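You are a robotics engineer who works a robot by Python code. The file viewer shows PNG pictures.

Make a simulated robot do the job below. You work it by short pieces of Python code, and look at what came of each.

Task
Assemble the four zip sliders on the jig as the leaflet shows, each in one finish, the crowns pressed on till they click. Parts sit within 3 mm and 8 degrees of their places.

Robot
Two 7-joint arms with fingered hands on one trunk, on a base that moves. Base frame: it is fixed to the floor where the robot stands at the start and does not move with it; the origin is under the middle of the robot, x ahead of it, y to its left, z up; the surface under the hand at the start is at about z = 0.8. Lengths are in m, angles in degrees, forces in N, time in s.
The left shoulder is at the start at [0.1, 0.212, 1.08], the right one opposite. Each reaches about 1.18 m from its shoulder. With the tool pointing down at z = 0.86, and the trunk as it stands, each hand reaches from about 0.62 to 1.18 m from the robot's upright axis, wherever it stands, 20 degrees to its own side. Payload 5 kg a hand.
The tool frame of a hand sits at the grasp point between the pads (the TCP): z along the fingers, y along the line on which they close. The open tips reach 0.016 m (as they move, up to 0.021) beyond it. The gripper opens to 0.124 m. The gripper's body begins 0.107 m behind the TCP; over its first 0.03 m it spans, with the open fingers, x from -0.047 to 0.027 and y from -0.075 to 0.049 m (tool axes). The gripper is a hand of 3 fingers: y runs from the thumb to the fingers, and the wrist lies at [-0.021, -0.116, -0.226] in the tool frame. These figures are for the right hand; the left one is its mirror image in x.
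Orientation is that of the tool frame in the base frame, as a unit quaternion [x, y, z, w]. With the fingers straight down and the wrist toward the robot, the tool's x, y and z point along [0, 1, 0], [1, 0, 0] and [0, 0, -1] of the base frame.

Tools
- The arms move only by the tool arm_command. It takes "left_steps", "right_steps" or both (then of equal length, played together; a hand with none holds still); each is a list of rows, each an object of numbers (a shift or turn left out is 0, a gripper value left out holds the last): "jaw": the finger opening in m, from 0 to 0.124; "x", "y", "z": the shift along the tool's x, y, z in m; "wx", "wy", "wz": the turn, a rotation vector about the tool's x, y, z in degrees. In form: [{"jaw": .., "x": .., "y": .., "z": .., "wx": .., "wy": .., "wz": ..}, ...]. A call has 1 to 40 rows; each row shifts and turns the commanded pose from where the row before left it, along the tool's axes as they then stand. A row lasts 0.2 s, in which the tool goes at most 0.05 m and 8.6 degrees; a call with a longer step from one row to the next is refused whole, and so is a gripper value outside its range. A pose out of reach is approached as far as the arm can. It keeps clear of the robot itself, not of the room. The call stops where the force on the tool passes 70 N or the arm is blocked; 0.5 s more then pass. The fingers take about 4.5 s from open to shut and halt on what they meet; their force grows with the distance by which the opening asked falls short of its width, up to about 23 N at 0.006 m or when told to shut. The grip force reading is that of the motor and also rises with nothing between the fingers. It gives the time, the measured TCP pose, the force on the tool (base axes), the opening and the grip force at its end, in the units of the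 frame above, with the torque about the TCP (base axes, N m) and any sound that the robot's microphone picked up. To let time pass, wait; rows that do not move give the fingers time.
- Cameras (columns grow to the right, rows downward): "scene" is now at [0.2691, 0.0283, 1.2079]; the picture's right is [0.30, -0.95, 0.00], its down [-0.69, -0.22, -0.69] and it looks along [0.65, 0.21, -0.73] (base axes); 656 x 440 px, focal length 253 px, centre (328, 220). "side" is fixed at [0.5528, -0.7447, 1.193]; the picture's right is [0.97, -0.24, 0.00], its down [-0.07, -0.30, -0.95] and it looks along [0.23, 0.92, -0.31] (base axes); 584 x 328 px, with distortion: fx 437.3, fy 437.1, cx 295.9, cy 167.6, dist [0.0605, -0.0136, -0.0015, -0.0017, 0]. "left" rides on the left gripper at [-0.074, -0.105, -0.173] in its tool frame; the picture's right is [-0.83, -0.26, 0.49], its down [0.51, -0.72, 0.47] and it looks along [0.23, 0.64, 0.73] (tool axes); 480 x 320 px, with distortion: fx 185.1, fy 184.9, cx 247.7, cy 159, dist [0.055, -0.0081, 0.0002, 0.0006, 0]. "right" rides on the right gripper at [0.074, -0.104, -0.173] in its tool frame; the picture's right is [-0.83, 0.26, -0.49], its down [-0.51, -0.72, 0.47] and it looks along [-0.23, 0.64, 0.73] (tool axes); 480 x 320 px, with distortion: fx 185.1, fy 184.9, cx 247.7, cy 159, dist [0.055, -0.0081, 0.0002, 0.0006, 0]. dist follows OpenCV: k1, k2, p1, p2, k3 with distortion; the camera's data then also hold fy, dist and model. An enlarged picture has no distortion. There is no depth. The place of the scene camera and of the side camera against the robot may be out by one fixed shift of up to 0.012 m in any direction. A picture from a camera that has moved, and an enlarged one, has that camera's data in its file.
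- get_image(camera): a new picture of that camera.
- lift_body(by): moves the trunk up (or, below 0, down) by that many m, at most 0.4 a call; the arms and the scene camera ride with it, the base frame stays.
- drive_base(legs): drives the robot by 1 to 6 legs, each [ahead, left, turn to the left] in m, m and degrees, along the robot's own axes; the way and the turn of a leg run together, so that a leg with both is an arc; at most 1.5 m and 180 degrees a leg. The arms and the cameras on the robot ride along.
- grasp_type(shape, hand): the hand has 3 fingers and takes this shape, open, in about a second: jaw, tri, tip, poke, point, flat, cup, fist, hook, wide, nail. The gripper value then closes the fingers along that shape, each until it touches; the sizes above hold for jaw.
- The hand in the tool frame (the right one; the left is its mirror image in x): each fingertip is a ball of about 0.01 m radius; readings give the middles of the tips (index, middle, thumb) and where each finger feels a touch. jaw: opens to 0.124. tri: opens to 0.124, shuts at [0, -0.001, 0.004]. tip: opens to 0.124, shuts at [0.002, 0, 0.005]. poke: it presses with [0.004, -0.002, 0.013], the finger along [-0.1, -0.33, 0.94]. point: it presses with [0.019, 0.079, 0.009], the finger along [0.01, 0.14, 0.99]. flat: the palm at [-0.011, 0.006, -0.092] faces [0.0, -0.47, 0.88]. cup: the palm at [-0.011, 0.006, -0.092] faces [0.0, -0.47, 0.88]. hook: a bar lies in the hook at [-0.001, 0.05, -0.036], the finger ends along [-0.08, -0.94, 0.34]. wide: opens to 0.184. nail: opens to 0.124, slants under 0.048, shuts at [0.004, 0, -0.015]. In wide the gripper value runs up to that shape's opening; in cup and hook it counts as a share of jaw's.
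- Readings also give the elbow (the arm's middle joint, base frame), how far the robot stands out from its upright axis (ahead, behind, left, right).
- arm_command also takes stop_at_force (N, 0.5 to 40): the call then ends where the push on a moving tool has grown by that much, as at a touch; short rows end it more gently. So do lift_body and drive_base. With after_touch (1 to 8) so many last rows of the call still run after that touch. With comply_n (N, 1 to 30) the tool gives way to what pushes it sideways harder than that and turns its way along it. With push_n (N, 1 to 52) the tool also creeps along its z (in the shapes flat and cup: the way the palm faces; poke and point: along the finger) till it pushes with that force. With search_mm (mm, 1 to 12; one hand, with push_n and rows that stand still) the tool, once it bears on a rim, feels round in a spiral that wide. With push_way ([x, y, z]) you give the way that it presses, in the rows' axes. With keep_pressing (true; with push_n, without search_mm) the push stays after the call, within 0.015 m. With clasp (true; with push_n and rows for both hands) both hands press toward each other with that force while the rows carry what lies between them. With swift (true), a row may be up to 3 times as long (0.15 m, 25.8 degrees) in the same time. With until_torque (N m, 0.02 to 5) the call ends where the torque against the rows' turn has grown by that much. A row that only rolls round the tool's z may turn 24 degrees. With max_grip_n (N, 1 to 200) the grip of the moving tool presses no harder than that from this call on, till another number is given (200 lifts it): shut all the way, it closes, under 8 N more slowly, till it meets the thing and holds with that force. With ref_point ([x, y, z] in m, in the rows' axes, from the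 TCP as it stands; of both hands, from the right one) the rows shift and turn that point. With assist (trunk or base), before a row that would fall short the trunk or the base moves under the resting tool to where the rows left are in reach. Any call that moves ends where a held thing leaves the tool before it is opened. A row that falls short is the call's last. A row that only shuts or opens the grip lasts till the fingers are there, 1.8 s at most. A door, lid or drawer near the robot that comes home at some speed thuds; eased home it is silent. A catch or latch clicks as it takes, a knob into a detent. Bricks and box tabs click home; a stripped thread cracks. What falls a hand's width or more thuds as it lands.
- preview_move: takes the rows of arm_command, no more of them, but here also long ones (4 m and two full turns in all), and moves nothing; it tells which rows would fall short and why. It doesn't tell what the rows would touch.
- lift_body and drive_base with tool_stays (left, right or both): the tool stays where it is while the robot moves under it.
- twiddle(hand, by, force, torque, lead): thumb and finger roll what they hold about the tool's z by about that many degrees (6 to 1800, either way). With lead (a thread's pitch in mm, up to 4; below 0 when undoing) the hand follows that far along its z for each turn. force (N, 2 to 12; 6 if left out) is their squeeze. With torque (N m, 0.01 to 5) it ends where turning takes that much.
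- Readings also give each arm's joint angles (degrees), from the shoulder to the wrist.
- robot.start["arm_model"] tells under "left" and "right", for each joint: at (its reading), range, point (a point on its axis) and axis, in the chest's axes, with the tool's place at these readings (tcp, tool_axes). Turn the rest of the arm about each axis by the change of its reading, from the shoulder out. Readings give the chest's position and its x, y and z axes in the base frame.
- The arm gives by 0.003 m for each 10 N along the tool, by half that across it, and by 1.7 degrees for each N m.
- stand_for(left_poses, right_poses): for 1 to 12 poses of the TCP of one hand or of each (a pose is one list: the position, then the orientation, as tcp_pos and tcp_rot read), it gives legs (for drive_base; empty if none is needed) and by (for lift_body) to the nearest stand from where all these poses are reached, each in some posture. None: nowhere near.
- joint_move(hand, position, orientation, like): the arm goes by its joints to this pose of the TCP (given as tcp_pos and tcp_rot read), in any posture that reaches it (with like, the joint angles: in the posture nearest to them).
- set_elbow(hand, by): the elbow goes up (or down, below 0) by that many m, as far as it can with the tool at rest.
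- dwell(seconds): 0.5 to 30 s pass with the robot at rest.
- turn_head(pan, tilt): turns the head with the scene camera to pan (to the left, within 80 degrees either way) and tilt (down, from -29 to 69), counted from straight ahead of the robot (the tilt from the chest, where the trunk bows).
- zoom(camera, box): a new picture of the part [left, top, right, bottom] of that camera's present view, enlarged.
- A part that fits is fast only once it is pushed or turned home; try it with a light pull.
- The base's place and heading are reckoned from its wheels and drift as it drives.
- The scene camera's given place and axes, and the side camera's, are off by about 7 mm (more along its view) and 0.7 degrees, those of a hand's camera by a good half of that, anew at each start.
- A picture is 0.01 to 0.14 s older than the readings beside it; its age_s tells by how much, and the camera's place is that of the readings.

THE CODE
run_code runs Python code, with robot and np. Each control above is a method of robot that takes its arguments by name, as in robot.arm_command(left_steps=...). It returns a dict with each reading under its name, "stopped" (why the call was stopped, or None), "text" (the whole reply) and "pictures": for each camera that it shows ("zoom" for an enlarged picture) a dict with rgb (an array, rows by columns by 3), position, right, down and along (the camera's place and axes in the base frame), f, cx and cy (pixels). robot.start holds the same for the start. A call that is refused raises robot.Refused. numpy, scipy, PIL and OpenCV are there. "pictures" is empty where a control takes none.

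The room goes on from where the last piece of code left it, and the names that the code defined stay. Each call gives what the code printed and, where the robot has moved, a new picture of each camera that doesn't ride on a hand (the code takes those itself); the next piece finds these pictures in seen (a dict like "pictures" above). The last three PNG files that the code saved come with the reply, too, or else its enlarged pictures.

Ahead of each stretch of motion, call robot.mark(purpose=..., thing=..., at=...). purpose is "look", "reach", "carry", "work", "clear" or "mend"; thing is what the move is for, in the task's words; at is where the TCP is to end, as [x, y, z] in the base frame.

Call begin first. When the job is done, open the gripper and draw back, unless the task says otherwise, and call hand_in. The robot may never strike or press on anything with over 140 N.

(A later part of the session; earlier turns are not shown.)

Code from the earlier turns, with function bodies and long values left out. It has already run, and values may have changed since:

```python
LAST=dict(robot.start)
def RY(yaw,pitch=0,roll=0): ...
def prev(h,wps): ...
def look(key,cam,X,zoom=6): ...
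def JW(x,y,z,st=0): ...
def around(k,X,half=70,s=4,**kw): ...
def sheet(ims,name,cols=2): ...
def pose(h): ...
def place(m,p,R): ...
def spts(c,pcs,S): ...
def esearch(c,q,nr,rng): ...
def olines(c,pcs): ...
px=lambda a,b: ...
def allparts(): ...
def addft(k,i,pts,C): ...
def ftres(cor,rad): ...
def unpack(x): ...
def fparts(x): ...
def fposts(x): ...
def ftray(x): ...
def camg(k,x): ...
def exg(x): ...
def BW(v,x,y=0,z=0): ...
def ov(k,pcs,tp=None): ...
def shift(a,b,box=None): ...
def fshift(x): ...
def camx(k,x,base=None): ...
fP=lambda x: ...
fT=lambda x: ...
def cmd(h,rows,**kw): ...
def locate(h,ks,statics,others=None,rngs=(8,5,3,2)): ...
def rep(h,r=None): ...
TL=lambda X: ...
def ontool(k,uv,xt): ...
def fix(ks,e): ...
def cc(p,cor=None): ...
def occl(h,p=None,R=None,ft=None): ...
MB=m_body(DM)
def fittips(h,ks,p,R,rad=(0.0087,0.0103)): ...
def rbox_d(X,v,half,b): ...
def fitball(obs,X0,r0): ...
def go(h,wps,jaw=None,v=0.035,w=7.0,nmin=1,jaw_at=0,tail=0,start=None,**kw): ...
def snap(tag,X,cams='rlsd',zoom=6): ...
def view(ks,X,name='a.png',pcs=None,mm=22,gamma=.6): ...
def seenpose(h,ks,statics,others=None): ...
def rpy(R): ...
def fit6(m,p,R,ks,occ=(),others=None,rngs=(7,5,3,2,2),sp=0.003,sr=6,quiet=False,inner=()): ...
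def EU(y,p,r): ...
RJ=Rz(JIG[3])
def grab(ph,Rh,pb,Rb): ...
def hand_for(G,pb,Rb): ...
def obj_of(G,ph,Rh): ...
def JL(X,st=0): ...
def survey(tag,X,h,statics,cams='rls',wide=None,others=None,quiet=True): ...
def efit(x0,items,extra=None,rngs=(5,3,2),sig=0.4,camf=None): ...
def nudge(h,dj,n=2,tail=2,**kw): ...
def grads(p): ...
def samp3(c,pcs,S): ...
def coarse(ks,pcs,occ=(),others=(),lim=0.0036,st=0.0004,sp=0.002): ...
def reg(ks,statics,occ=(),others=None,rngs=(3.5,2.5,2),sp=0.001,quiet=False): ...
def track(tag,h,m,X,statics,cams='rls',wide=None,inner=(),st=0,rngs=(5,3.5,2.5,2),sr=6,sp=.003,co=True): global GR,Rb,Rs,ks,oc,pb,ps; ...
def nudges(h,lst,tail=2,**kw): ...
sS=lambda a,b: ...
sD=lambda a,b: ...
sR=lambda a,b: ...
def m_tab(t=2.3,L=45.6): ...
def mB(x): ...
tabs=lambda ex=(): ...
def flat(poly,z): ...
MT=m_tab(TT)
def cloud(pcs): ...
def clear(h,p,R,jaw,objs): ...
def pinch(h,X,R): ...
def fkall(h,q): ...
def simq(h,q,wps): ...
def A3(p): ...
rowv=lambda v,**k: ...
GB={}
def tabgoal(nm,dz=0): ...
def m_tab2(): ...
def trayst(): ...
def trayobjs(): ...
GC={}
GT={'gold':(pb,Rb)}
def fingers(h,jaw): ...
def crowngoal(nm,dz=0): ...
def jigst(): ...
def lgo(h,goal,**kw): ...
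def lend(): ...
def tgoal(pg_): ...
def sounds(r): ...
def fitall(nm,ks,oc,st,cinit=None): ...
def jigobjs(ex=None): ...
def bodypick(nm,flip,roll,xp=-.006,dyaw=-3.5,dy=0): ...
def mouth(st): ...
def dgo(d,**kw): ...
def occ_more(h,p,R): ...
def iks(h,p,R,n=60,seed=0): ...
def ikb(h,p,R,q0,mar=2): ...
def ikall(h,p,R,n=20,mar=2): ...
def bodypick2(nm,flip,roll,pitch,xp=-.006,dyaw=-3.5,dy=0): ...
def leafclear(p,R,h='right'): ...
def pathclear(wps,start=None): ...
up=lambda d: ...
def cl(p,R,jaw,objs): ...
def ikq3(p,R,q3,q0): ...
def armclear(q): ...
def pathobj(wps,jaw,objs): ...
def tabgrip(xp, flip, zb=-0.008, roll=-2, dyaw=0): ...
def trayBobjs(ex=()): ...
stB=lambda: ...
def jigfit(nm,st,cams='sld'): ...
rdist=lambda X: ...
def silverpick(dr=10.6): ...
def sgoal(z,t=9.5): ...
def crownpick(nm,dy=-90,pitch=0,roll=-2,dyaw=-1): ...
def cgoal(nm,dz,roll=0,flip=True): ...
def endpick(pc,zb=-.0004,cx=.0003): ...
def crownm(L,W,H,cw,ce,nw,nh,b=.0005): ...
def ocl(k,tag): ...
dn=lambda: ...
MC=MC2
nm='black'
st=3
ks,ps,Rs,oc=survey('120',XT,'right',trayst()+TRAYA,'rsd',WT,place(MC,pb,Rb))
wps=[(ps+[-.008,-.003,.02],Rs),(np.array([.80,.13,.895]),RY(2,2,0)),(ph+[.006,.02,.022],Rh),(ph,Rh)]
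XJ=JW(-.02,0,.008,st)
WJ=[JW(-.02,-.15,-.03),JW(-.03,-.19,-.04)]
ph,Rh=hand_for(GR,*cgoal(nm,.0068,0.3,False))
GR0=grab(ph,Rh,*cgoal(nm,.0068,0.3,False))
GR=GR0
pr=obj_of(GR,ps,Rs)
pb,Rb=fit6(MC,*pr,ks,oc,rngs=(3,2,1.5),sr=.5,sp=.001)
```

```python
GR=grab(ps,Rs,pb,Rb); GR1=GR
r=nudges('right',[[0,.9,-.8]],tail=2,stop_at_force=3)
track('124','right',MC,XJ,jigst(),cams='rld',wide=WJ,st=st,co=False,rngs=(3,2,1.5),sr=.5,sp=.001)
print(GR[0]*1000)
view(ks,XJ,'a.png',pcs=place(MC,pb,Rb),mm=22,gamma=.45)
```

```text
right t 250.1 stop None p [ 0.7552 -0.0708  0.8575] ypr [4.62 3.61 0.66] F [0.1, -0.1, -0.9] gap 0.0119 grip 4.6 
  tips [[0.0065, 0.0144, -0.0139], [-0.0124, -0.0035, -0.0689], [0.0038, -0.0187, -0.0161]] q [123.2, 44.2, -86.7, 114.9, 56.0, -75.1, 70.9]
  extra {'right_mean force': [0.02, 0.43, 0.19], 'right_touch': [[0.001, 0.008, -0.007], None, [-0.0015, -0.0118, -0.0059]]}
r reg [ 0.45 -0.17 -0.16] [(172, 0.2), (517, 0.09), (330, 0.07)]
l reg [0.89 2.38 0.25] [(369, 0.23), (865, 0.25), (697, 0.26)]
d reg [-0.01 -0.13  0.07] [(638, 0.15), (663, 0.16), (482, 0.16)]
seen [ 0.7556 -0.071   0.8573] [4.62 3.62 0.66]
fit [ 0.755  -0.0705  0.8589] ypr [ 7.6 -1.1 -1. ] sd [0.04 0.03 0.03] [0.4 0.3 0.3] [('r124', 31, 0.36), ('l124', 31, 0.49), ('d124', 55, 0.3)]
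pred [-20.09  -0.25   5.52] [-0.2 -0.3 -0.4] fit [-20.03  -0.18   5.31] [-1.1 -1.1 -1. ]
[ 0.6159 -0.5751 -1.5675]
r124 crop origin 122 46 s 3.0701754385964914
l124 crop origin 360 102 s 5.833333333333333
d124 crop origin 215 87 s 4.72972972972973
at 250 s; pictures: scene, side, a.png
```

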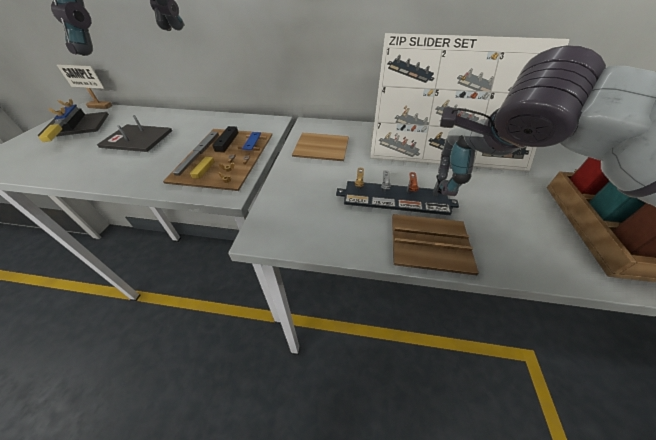

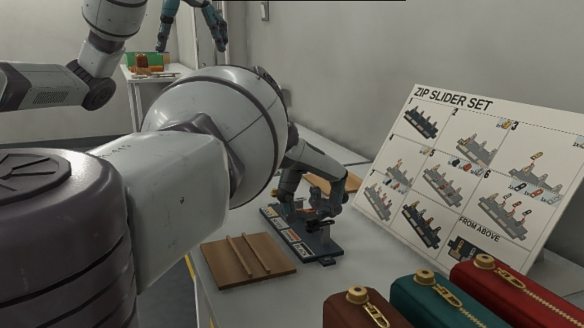

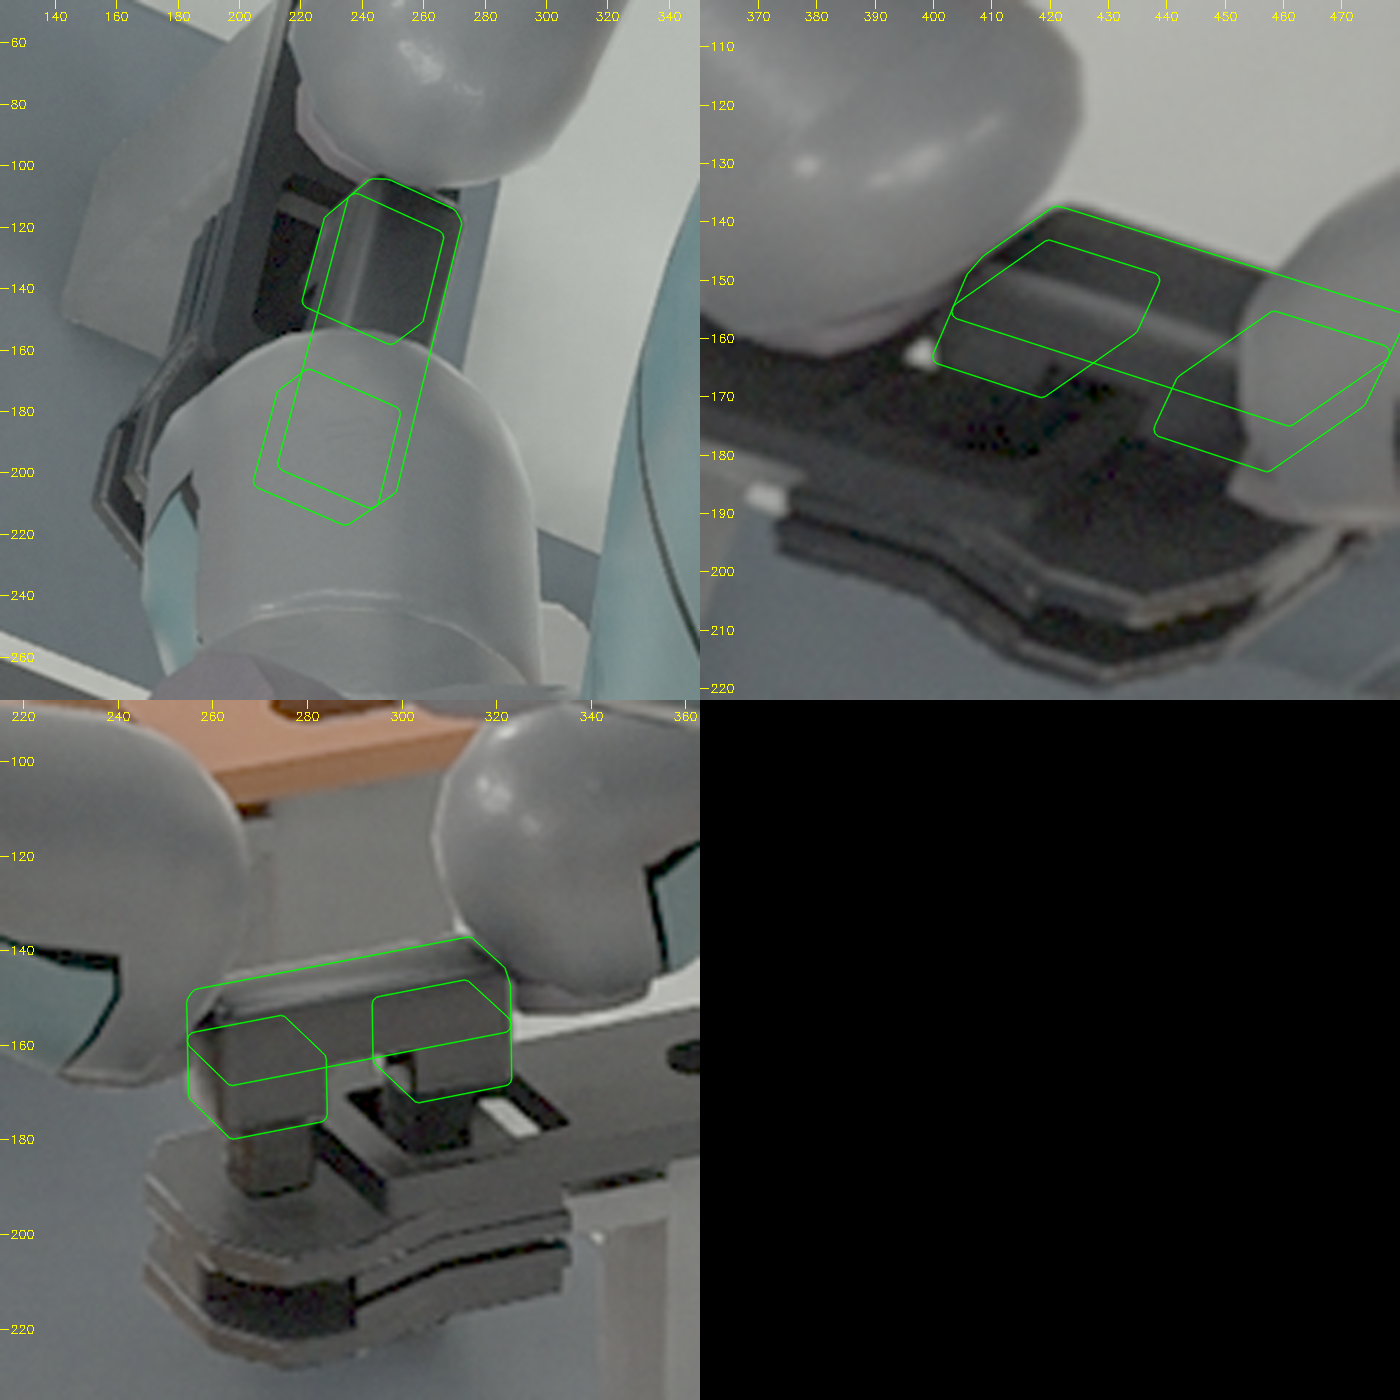

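```python
r=nudges('right',[[.1,-.15,-1.0],[0,0,-1.1],[0,0,-1.1]],tail=2,stop_at_force=3)
track('125','right',MC,XJ,jigst(),cams='rld',wide=WJ,st=st,co=False,rngs=(3,2,1.5),sr=.5,sp=.001)
print(GR[0]*1000,r.get('heard'))
view(ks,XJ,'a.png',pcs=None,mm=22,gamma=.45)
```

```text
right t 251.3 stop None p [ 0.7553 -0.0705  0.8551] ypr [4.65 3.6  0.71] F [0.1, -0.2, 0.5] gap 0.0128 grip 5.3 
  tips [[0.0048, 0.0155, -0.0146], [-0.0124, -0.0035, -0.0689], [0.0025, -0.0193, -0.0154]] q [123.0, 44.2, -86.8, 114.8, 55.8, -75.0, 71.0]
  extra {'right_mean force': [0.11, 0.15, -0.17], 'right_touch': [[0.0006, 0.0092, -0.0059], None, [-0.0011, -0.0114, -0.0062]]}
r reg [ 0.49 -0.24 -0.19] [(203, 0.21), (539, 0.12), (338, 0.11)]
l reg [ 1.1   2.04 -0.21] [(371, 0.31), (866, 0.26), (698, 0.32)]
d reg [-0.03 -0.14  0.1 ] [(619, 0.13), (643, 0.14), (473, 0.16)]
seen [ 0.7558 -0.0708  0.8549] [4.65 3.6  0.71]
fit [ 0.7555 -0.071   0.8569] ypr [ 8.2 -1.9 -1.5] sd [0.04 0.03 0.03] [0.3 0.3 0.3] [('r125', 34, 0.09), ('l125', 38, 0.52), ('d125', 50, 0.37)]
pred [-19.88   0.01   2.92] [-1.1 -1.  -1.1] fit [-19.71  -0.72   3.25] [-0.5 -1.9 -1.5]
[-0.0698 -0.3529 -1.9518] None
r125 crop origin 121 48 s 3.0434782608695654
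l125 crop origin 360 101 s 5.833333333333333
d125 crop origin 215 87 s 4.72972972972973
at 251 s; pictures: scene, side, a.png
```

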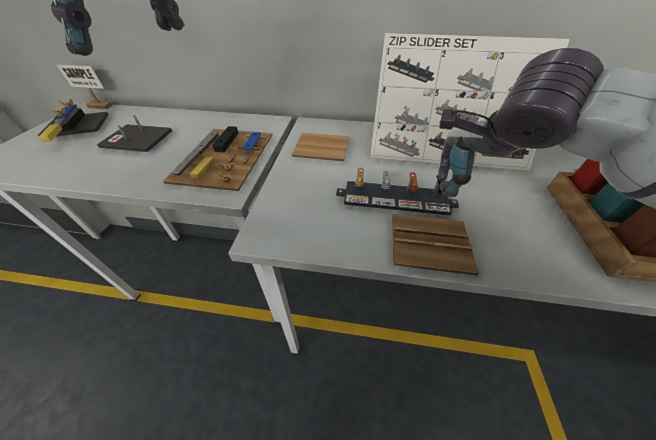

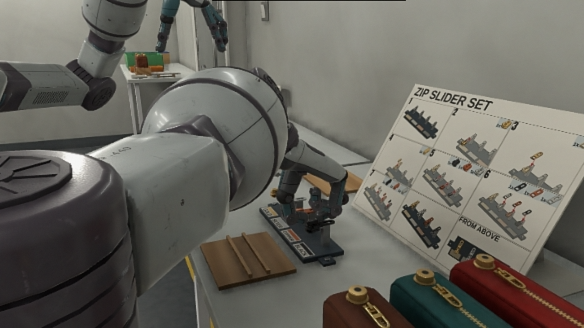

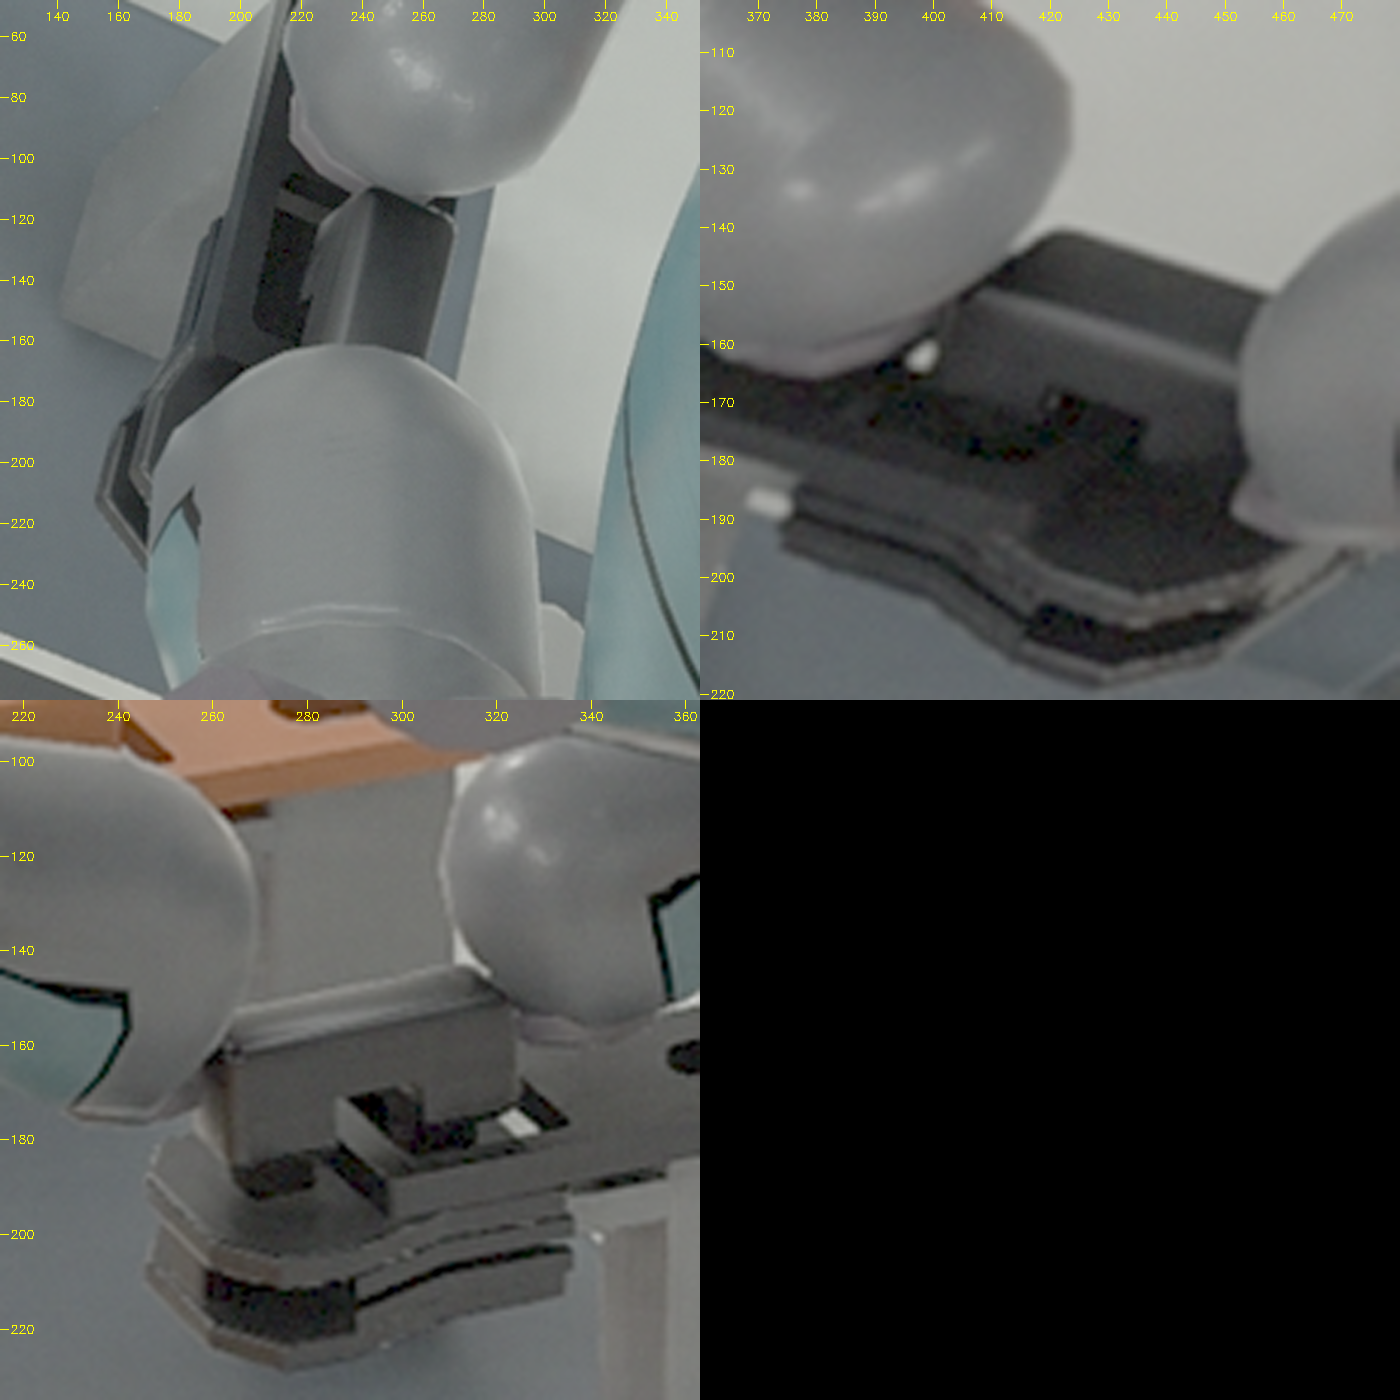

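```python
robot.mark(purpose='work',thing='black crown',at=[float(a) for a in ps-[0,0,.003]])
r=cmd('right',[dict(up(-.0008),jaw=0.0)]+[{'x':0.0}]*5,max_grip_n=12,push_n=6,push_way=dn())
print(r.get('heard'))
track('126','right',MC,XJ,jigst(),cams='rld',wide=WJ,st=st,co=False,rngs=(3,2,1.5),sr=1,sp=.001)
print(GR[0]*1000)
view(ks,XJ,'a.png',pcs=None,mm=22,gamma=.45)
```

```text
right t 252.7 stop None p [ 0.756  -0.0703  0.8519] ypr [4.67 3.55 0.51] F [-1.0, -0.6, 4.9] gap 0.013 grip 11.6 
  tips [[0.0048, 0.0155, -0.0146], [-0.0119, -0.0019, -0.072], [0.0025, -0.0193, -0.0154]] q [122.6, 44.2, -86.8, 114.8, 55.4, -74.8, 71.1]
  extra {'right_mean force': [-0.61, -0.39, 4.87], 'right_touch': [[-0.0003, 0.0089, -0.0066], None, [-0.0011, -0.0112, -0.0071]], 'heard': 'snap'}
snap
r reg [-0.62 -0.25 -0.31] [(179, 0.14), (517, 0.16), (323, 0.14)]
l reg [0.77 2.35 0.28] [(362, 0.26), (856, 0.25), (687, 0.27)]
d reg [-0.06 -0.26  0.17] [(592, 0.13), (622, 0.14), (460, 0.16)]
seen [ 0.7554 -0.0705  0.8516] [4.67 3.55 0.51]
fit [ 0.7553 -0.0707  0.8539] ypr [ 8.5 -2.6 -1.8] sd [0.05 0.03 0.03] [0.5 0.4 0.3] [('r126', 35, 0.09), ('l126', 38, 0.81), ('d126', 52, 0.39)]
pred [-20.03  -0.42  -0.06] [-0.5 -2.1 -1.6] fit [-19.78  -0.42   0.23] [-0.3 -2.6 -1.8]
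[-0.035  -0.1087 -2.2445]
r126 crop origin 124 40 s 3.0172413793103448
l126 crop origin 360 102 s 5.833333333333333
d126 crop origin 215 87 s 4.72972972972973
at 253 s; pictures: scene, side, a.png
```

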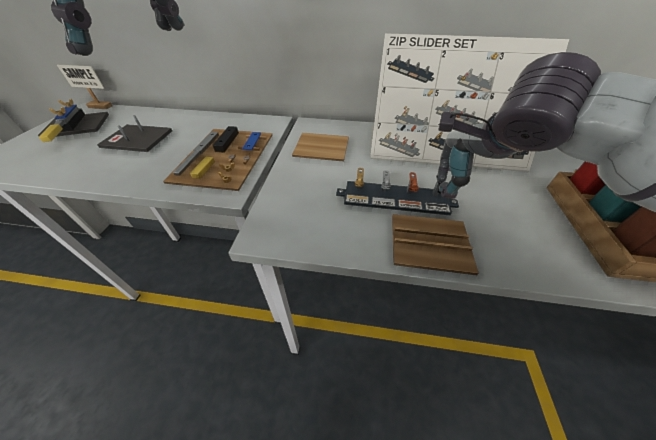

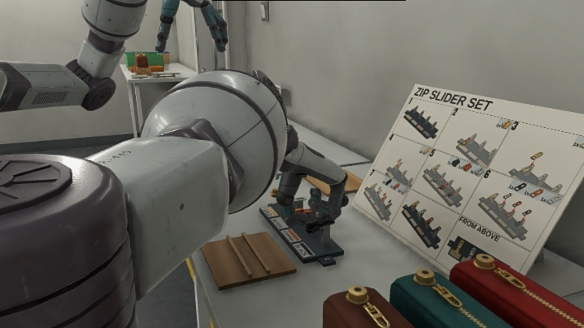

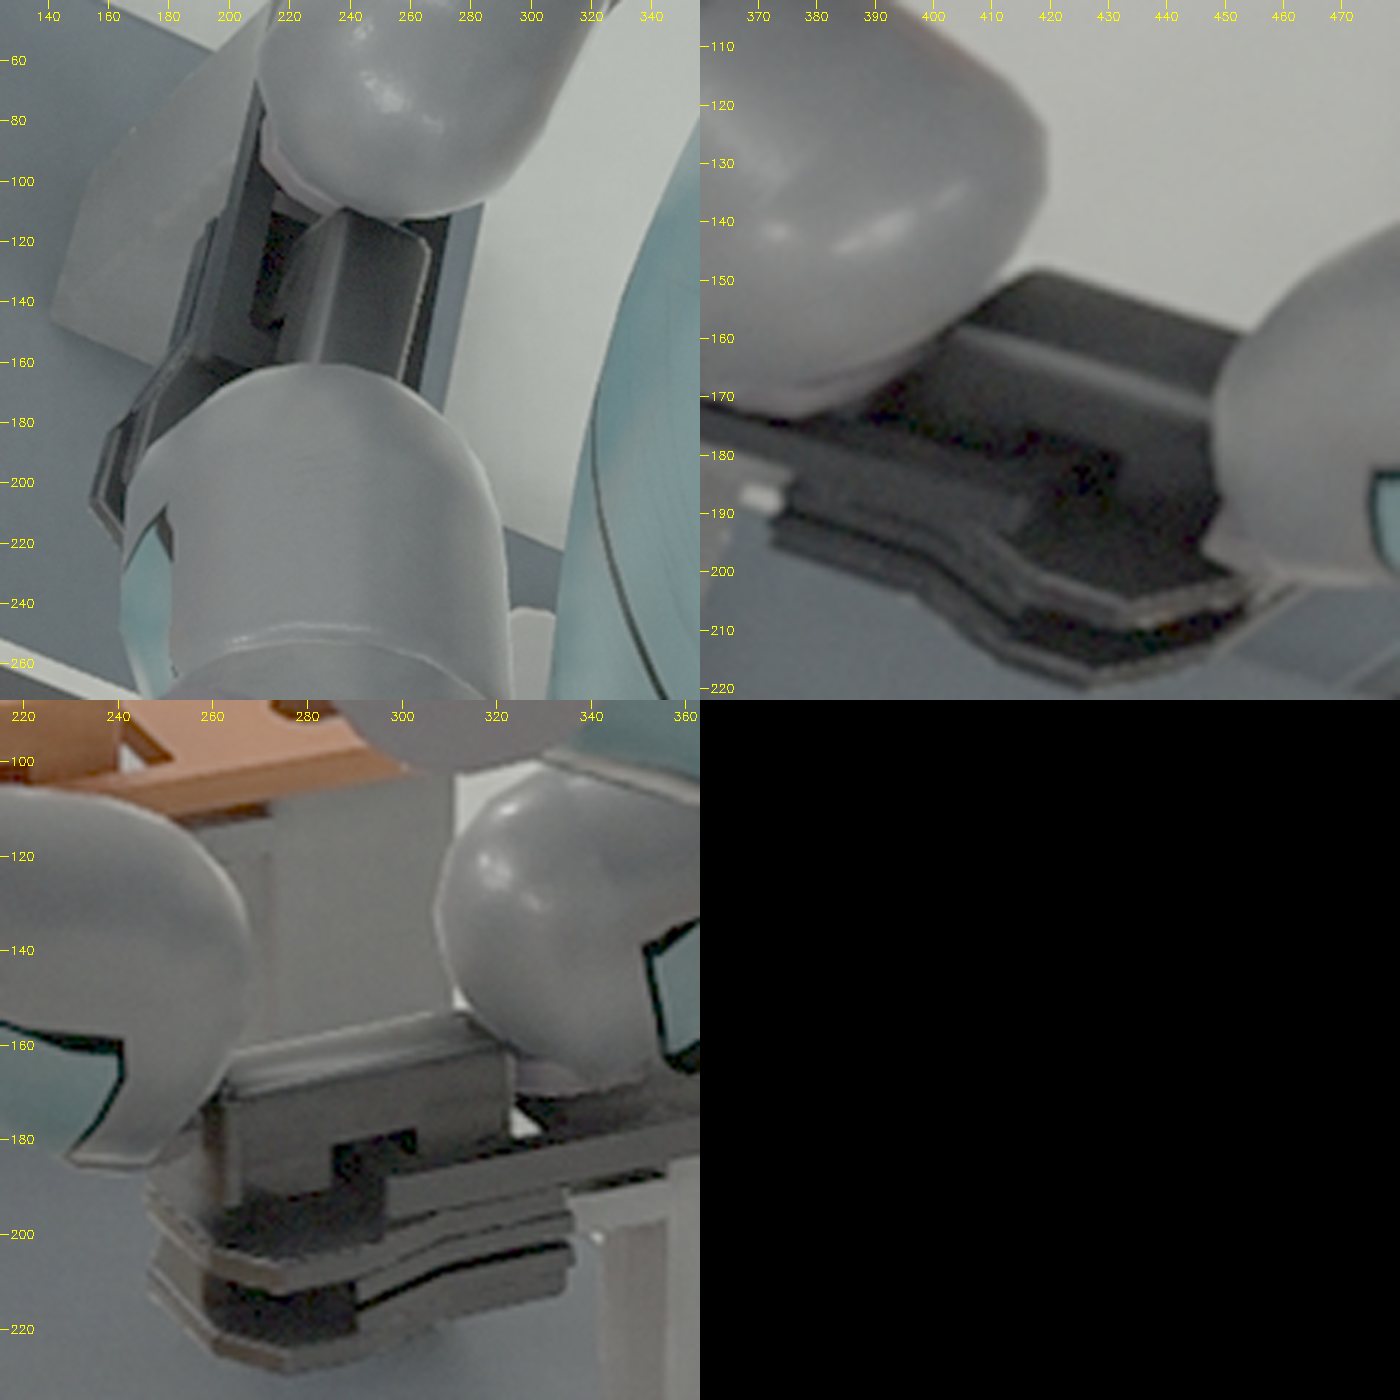

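```python
r=cmd('right',[up(.002),up(.0015),up(.001),{'x':0.0},{'x':0.0},{'x':0.0}])
print(r.get('heard'))
track('127','right',MC,XJ,jigst(),cams='rld',wide=WJ,st=st,co=False,rngs=(3,2,1.5),sr=1,sp=.001)
view(ks,XJ,'a.png',pcs=None,mm=22,gamma=.45)
```

```text
right t 254.0 stop None p [ 0.7556 -0.0718  0.8518] ypr [4.61 3.49 0.73] F [-2.4, 0.5, -1.8] gap 0.0125 grip 11.9 
  tips [[0.0048, 0.0155, -0.0146], [-0.0119, -0.0019, -0.072], [0.0025, -0.0193, -0.0154]] q [122.7, 44.1, -86.6, 114.8, 55.6, -75.0, 70.9]
  extra {'right_mean force': [-2.04, 0.95, -1.5], 'right_touch': [[0.0001, 0.0079, -0.006], None, [-0.0013, -0.0123, -0.006]]}
None
r reg [0.19 1.18 0.46] [(219, 0.24), (547, 0.18), (346, 0.15)]
l reg [0.99 2.19 0.01] [(362, 0.26), (856, 0.25), (687, 0.32)]
d reg [-0.04 -0.18  0.11] [(589, 0.13), (624, 0.14), (457, 0.17)]
seen [ 0.7558 -0.0707  0.8523] [4.61 3.49 0.73]
fit [ 0.7553 -0.071   0.8546] ypr [ 8.2 -1.9 -0.9] sd [0.04 0.03 0.03] [0.6 0.4 0.3] [('r127', 33, 0.11), ('l127', 36, 0.15), ('d127', 51, 0.29)]
pred [-19.42  -0.6    0.87] [-0.4 -2.3 -1.9] fit [-19.83  -0.7    0.94] [-0.6 -1.9 -0.9]
r127 crop origin 127 49 s 3.0172413793103448
l127 crop origin 360 102 s 5.833333333333333
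d127 crop origin 215 87 s 4.72972972972973
at 254 s; pictures: scene, side, a.png
```

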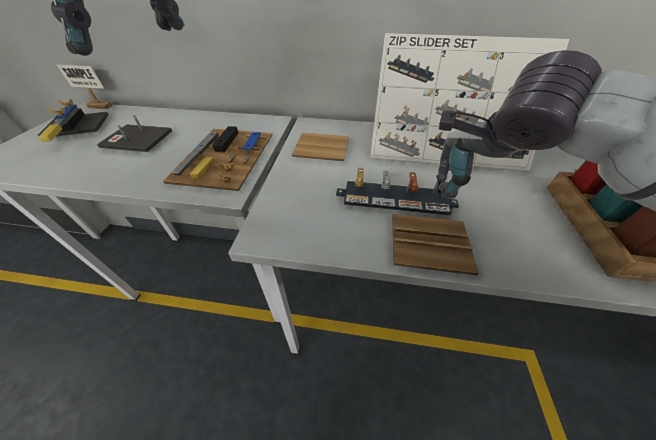

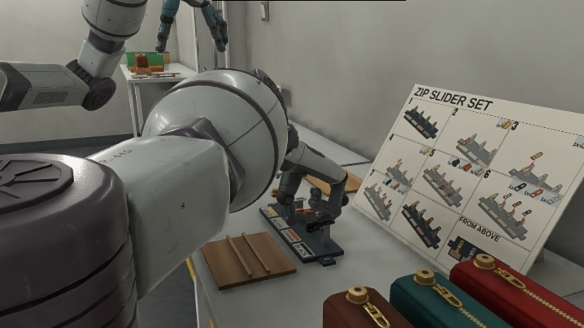

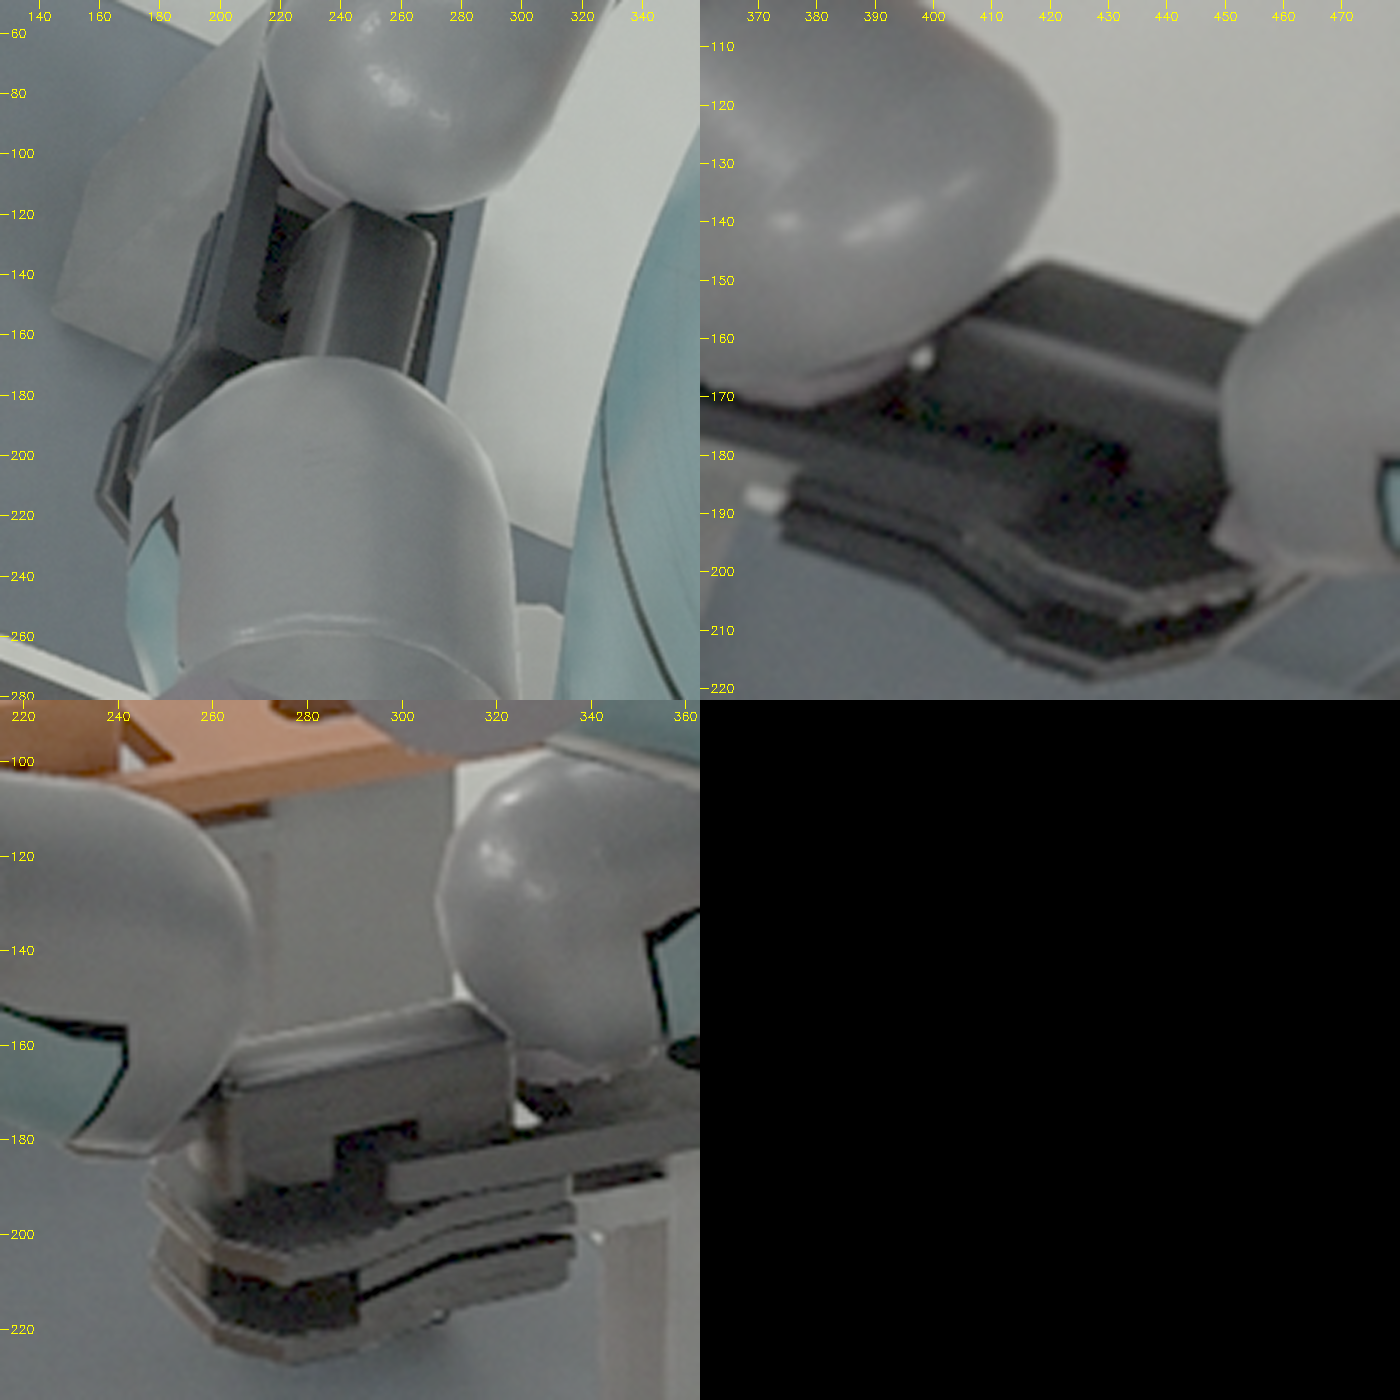

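```python
robot.mark(purpose='clear',thing='black crown',at=[float(a) for a in ps+[0,0,.03]])
GC[nm]=(pb,Rb)
r=cmd('right',[{'jaw':.021},up(.004),up(.007),up(.009),up(.010)],max_grip_n=5)
ks,ps,Rs,oc=survey('128',XJ,'right',jigst(),'rld',WJ)
fitall(nm,ks,oc,st)
view(ks,XJ,'a.png',pcs=None,mm=26,gamma=.45)
ims=[]
for s_,n_ in enumerate(['gold','silver','copper','black']):
    kj=jigfit(n_,s_,'slr' if s_<3 else 'sld')
    X=JW(-.005,0,0,s_); look('f',"left",X,6); c=cc('f'); hh=int(np.clip(.036*c['f']/((X-c['position'])@c['along']),20,160))
    ims.append(around('f',X,hh,s=700/(2*hh),gamma=.55))
sheet(ims,'b.png')
```

```text
right t 256.3 stop None p [ 0.7557 -0.0711  0.8823] ypr [4.67 3.63 0.67] F [0.8, 0.5, 0.1] gap 0.0207 grip 0.1 
  tips [[0.0051, 0.0214, -0.0138], [-0.0127, -0.0046, -0.0573], [0.003, -0.0223, -0.0162]] q [124.3, 44.1, -84.8, 114.8, 58.1, -76.9, 69.8]
r reg [-0. -0. -0.] [(321, 0.24), (606, 0.29), (406, 0.22)]
l reg [ 1.08  2.12 -0.2 ] [(438, 0.25), (925, 0.26), (772, 0.3)]
d reg [-0.   -0.07  0.05] [(781, 0.14), (797, 0.15), (484, 0.17)]
seen [ 0.7557 -0.0711  0.8823] [4.67 3.63 0.67]
black body [-7.79 -0.27 -7.76] [ 1.1 -0.3 -0.2] [(72, 0.2), (53, 0.21), (62, 0.25)]
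  tab [-20.92  -0.08   0.07] [ 1.6 -0.3  0.7] [(227, 0.08), (199, 0.41), (170, 0.46)]
  crown [-19.92  -0.19   0.86] [-0.8  0.9  1.2] over body [-12.08   0.28   0.98] [(49, 0.35), (70, 0.5), (69, 0.46)]
r128 crop origin 118 34 s 2.8225806451612905
l128 crop origin 338 90 s 4.929577464788732
d128 crop origin 201 73 s 3.977272727272727
gold body [-8.65 -0.34 -7.84] [-0.2  0.   0.5] [(52, 0.28), (64, 0.43), (154, 0.19)]
  tab [-20.62  -0.8    0.45] [0.5 0.1 1.8] [(133, 0.34), (180, 0.4), (404, 0.25)]
  crown [-20.6   -0.74   0.78] [-1.9 -1.2 -5.2] over body [-11.96  -0.36   0.92] [(46, 0.27), (50, 0.49), (132, 0.33)]
f crop origin 155 72 s 3.932584269662921
silver body [-8.19  0.23 -7.89] [-0.5  0.1 -0.9] [(54, 0.27), (64, 0.32), (128, 0.18)]
  tab [-22.96   1.07   0.54] [-0.6 -0.7 -9.1] [(127, 0.47), (174, 0.91), (305, 0.14)]
  crown [-20.28   0.15   0.9 ] [ 0.5 -0.5 -2.8] over body [-12.11  -0.32   1.06] [(45, 0.88), (59, 0.42), (106, 0.27)]
f crop origin 154 68 s 3.888888888888889
copper body [-7.97  0.14 -8.15] [-1.3  0.7 -0.3] [(56, 0.14), (60, 0.25), (107, 0.39)]
  tab [-20.76   0.84   0.13] [-0.4  0.  -1.4] [(127, 0.29), (183, 0.29), (330, 0.27)]
  crown [-20.06   0.71   0.9 ] [-1.7 -0.9  3.8] over body [-12.22   0.26   1.19] [(45, 0.31), (57, 0.32), (98, 0.4)]
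f crop origin 153 69 s 3.8043478260869565
black body [-7.82 -0.25 -7.75] [ 1.  -0.2  0.1] [(55, 0.22), (54, 0.18), (62, 0.28)]
  tab [-20.86  -0.02   0.09] [ 1.3 -0.3  0.7] [(118, 0.25), (195, 0.35), (171, 0.39)]
  crown [-19.83  -0.38   0.56] [ 0.5 -1.1  2.3] over body [-11.98   0.08   0.66] [(48, 0.7), (70, 0.8), (70, 0.44)]
f crop origin 281 68 s 3.723404255319149
at 256 s; pictures: scene, side, a.png, b.png
```

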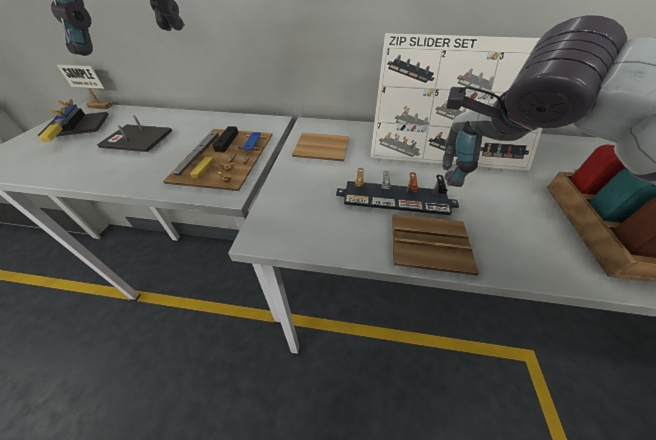

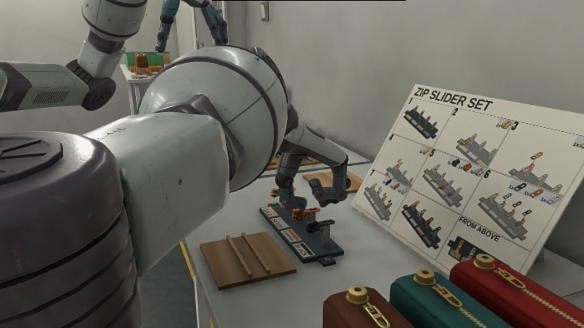

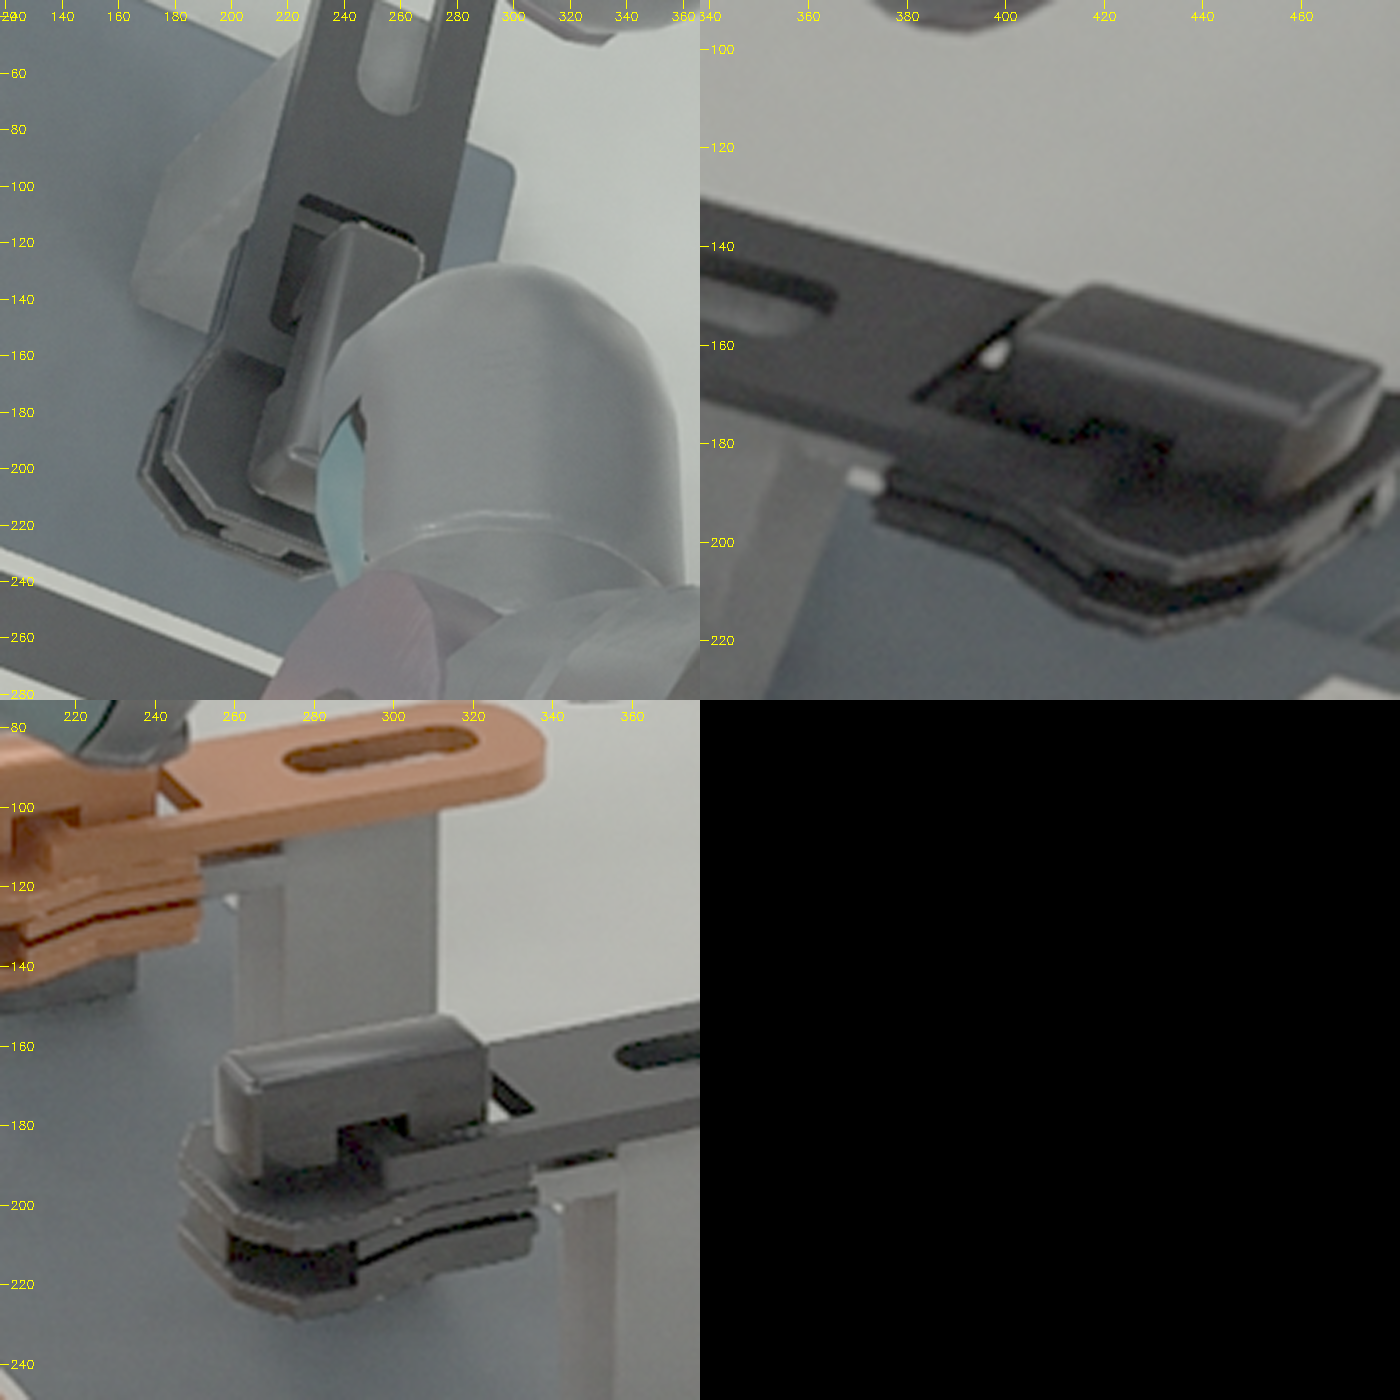

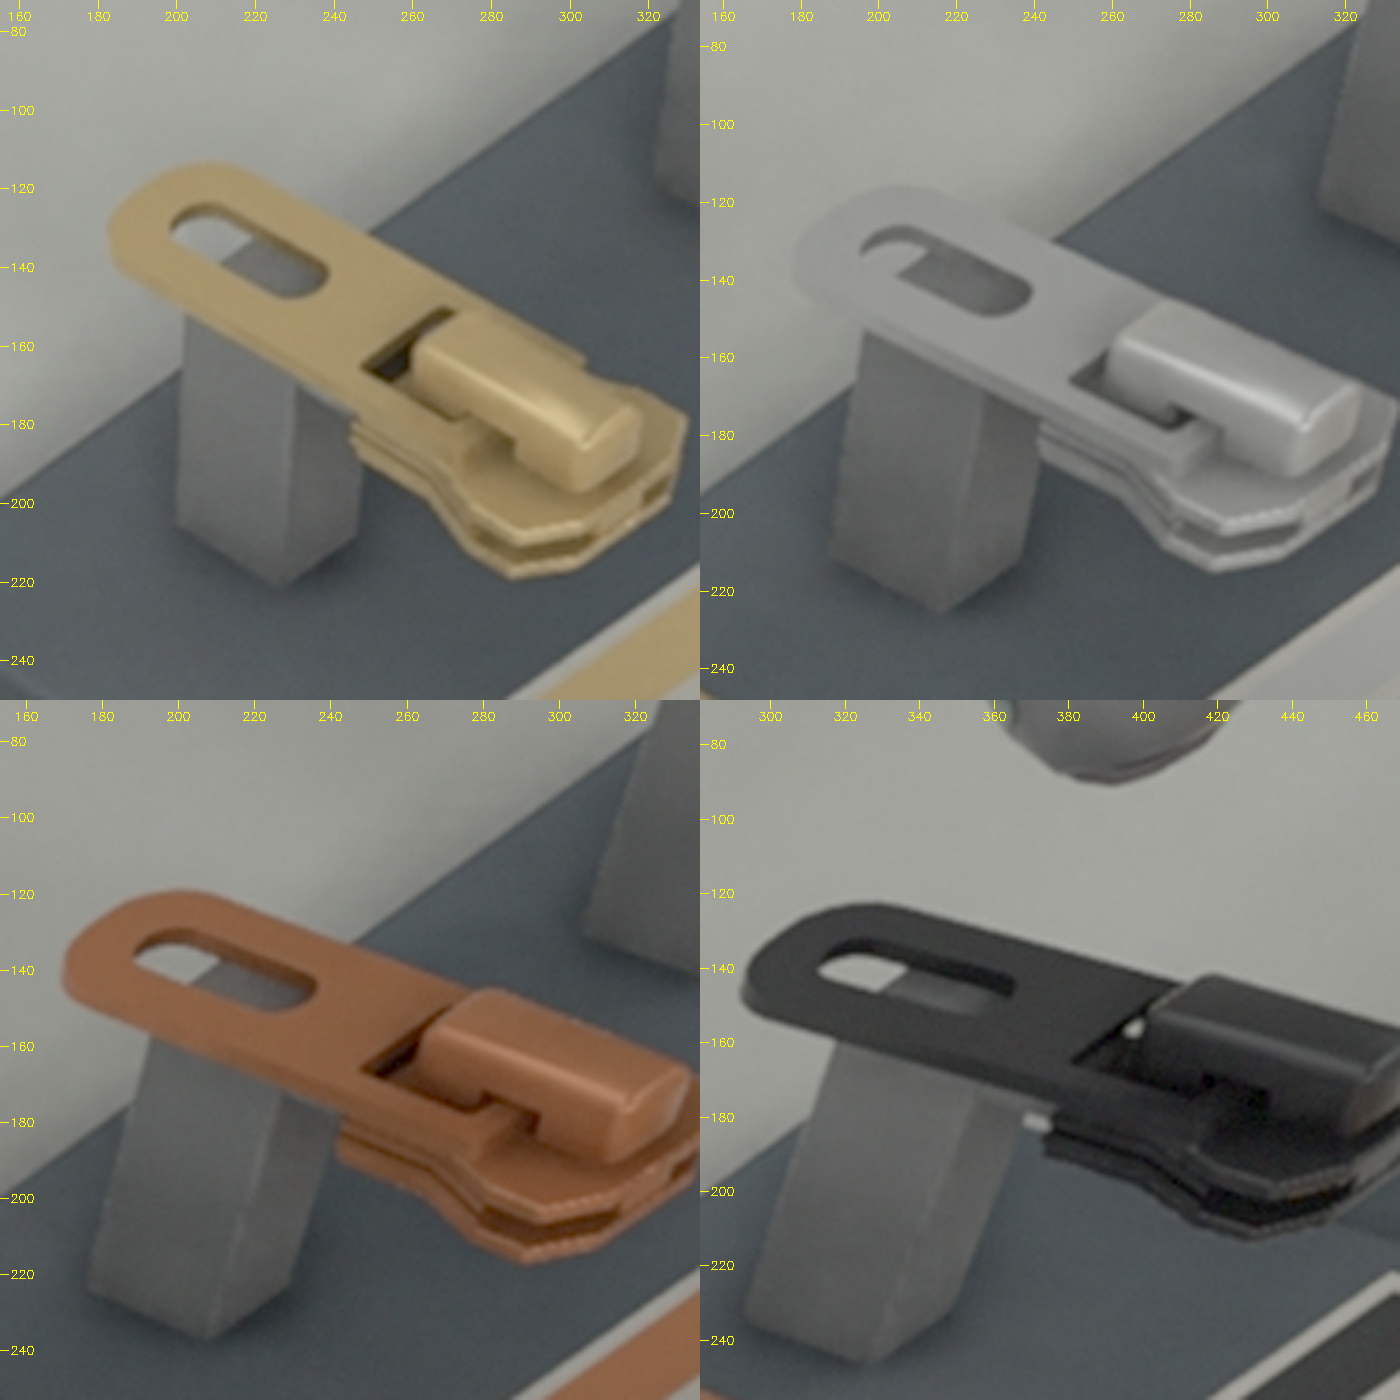

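```python
print(robot.start.get('right_tcp_pos'),[k for k in robot.start.keys()])
for tgt in ([.68,-.13,.97],[.69,-.10,.98],[.70,-.16,.98]):
    wps=[(ps+[-.008,-.004,.03],Rs),(np.array(tgt),RY(0,0,0))]
    qs=simq('right',LAST['right_joint angles'],wps); print(tgt,pathclear(wps,(ps,Rs)),min(armclear(q) for q in qs),qs[-1].round(1),pathobj(wps,.021,jigobjs()))
    prev('right',wps)
```

```text
[0.7518, -0.154, 1.1116] ['stopped', 'text', 't', 'left_tcp_pos', 'left_tcp_rot', 'left_ft_force', 'left_torque', 'left_finger_gap', 'left_grip_force', 'left_shape', 'left_fingertips', 'left_joint angles', 'left_elbow', 'right_tcp_pos', 'right_tcp_rot', 'right_ft_force', 'right_torque', 'right_finger_gap', 'right_grip_force', 'right_shape', 'right_fingertips', 'right_joint angles', 'right_elbow', 'trunk travel left (down, up)', 'robot x, y, heading', 'stands out', 'chest position', 'chest axes', 'head pan, tilt', 'pictures', 'arm_model']
[0.68, -0.13, 0.97] 136 0.185 [131.8  51.6 -81.2 126.2  65.  -88.3  73.5] {}
every row is in reach
right fingertips at the last pose, as now bent (base frame): [[0.702, -0.125, 0.985], [0.677, -0.142, 1.028], [0.659, -0.127, 0.987]]
[0.69, -0.1, 0.98] 136 0.184 [132.7  47.3 -81.2 123.8  65.3 -89.7  75. ] {}
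every row is in reach
right fingertips at the last pose, as now bent (base frame): [[0.712, -0.095, 0.995], [0.687, -0.112, 1.038], [0.669, -0.097, 0.997]]
[0.7, -0.16, 0.98] 136 0.185 [132.2  54.1 -80.7 123.5  66.2 -86.4  68.6] {}
every row is in reach
right fingertips at the last pose, as now bent (base frame): [[0.722, -0.155, 0.995], [0.697, -0.172, 1.038], [0.679, -0.157, 0.997]]
at 256 s; pictures: scene, side
```

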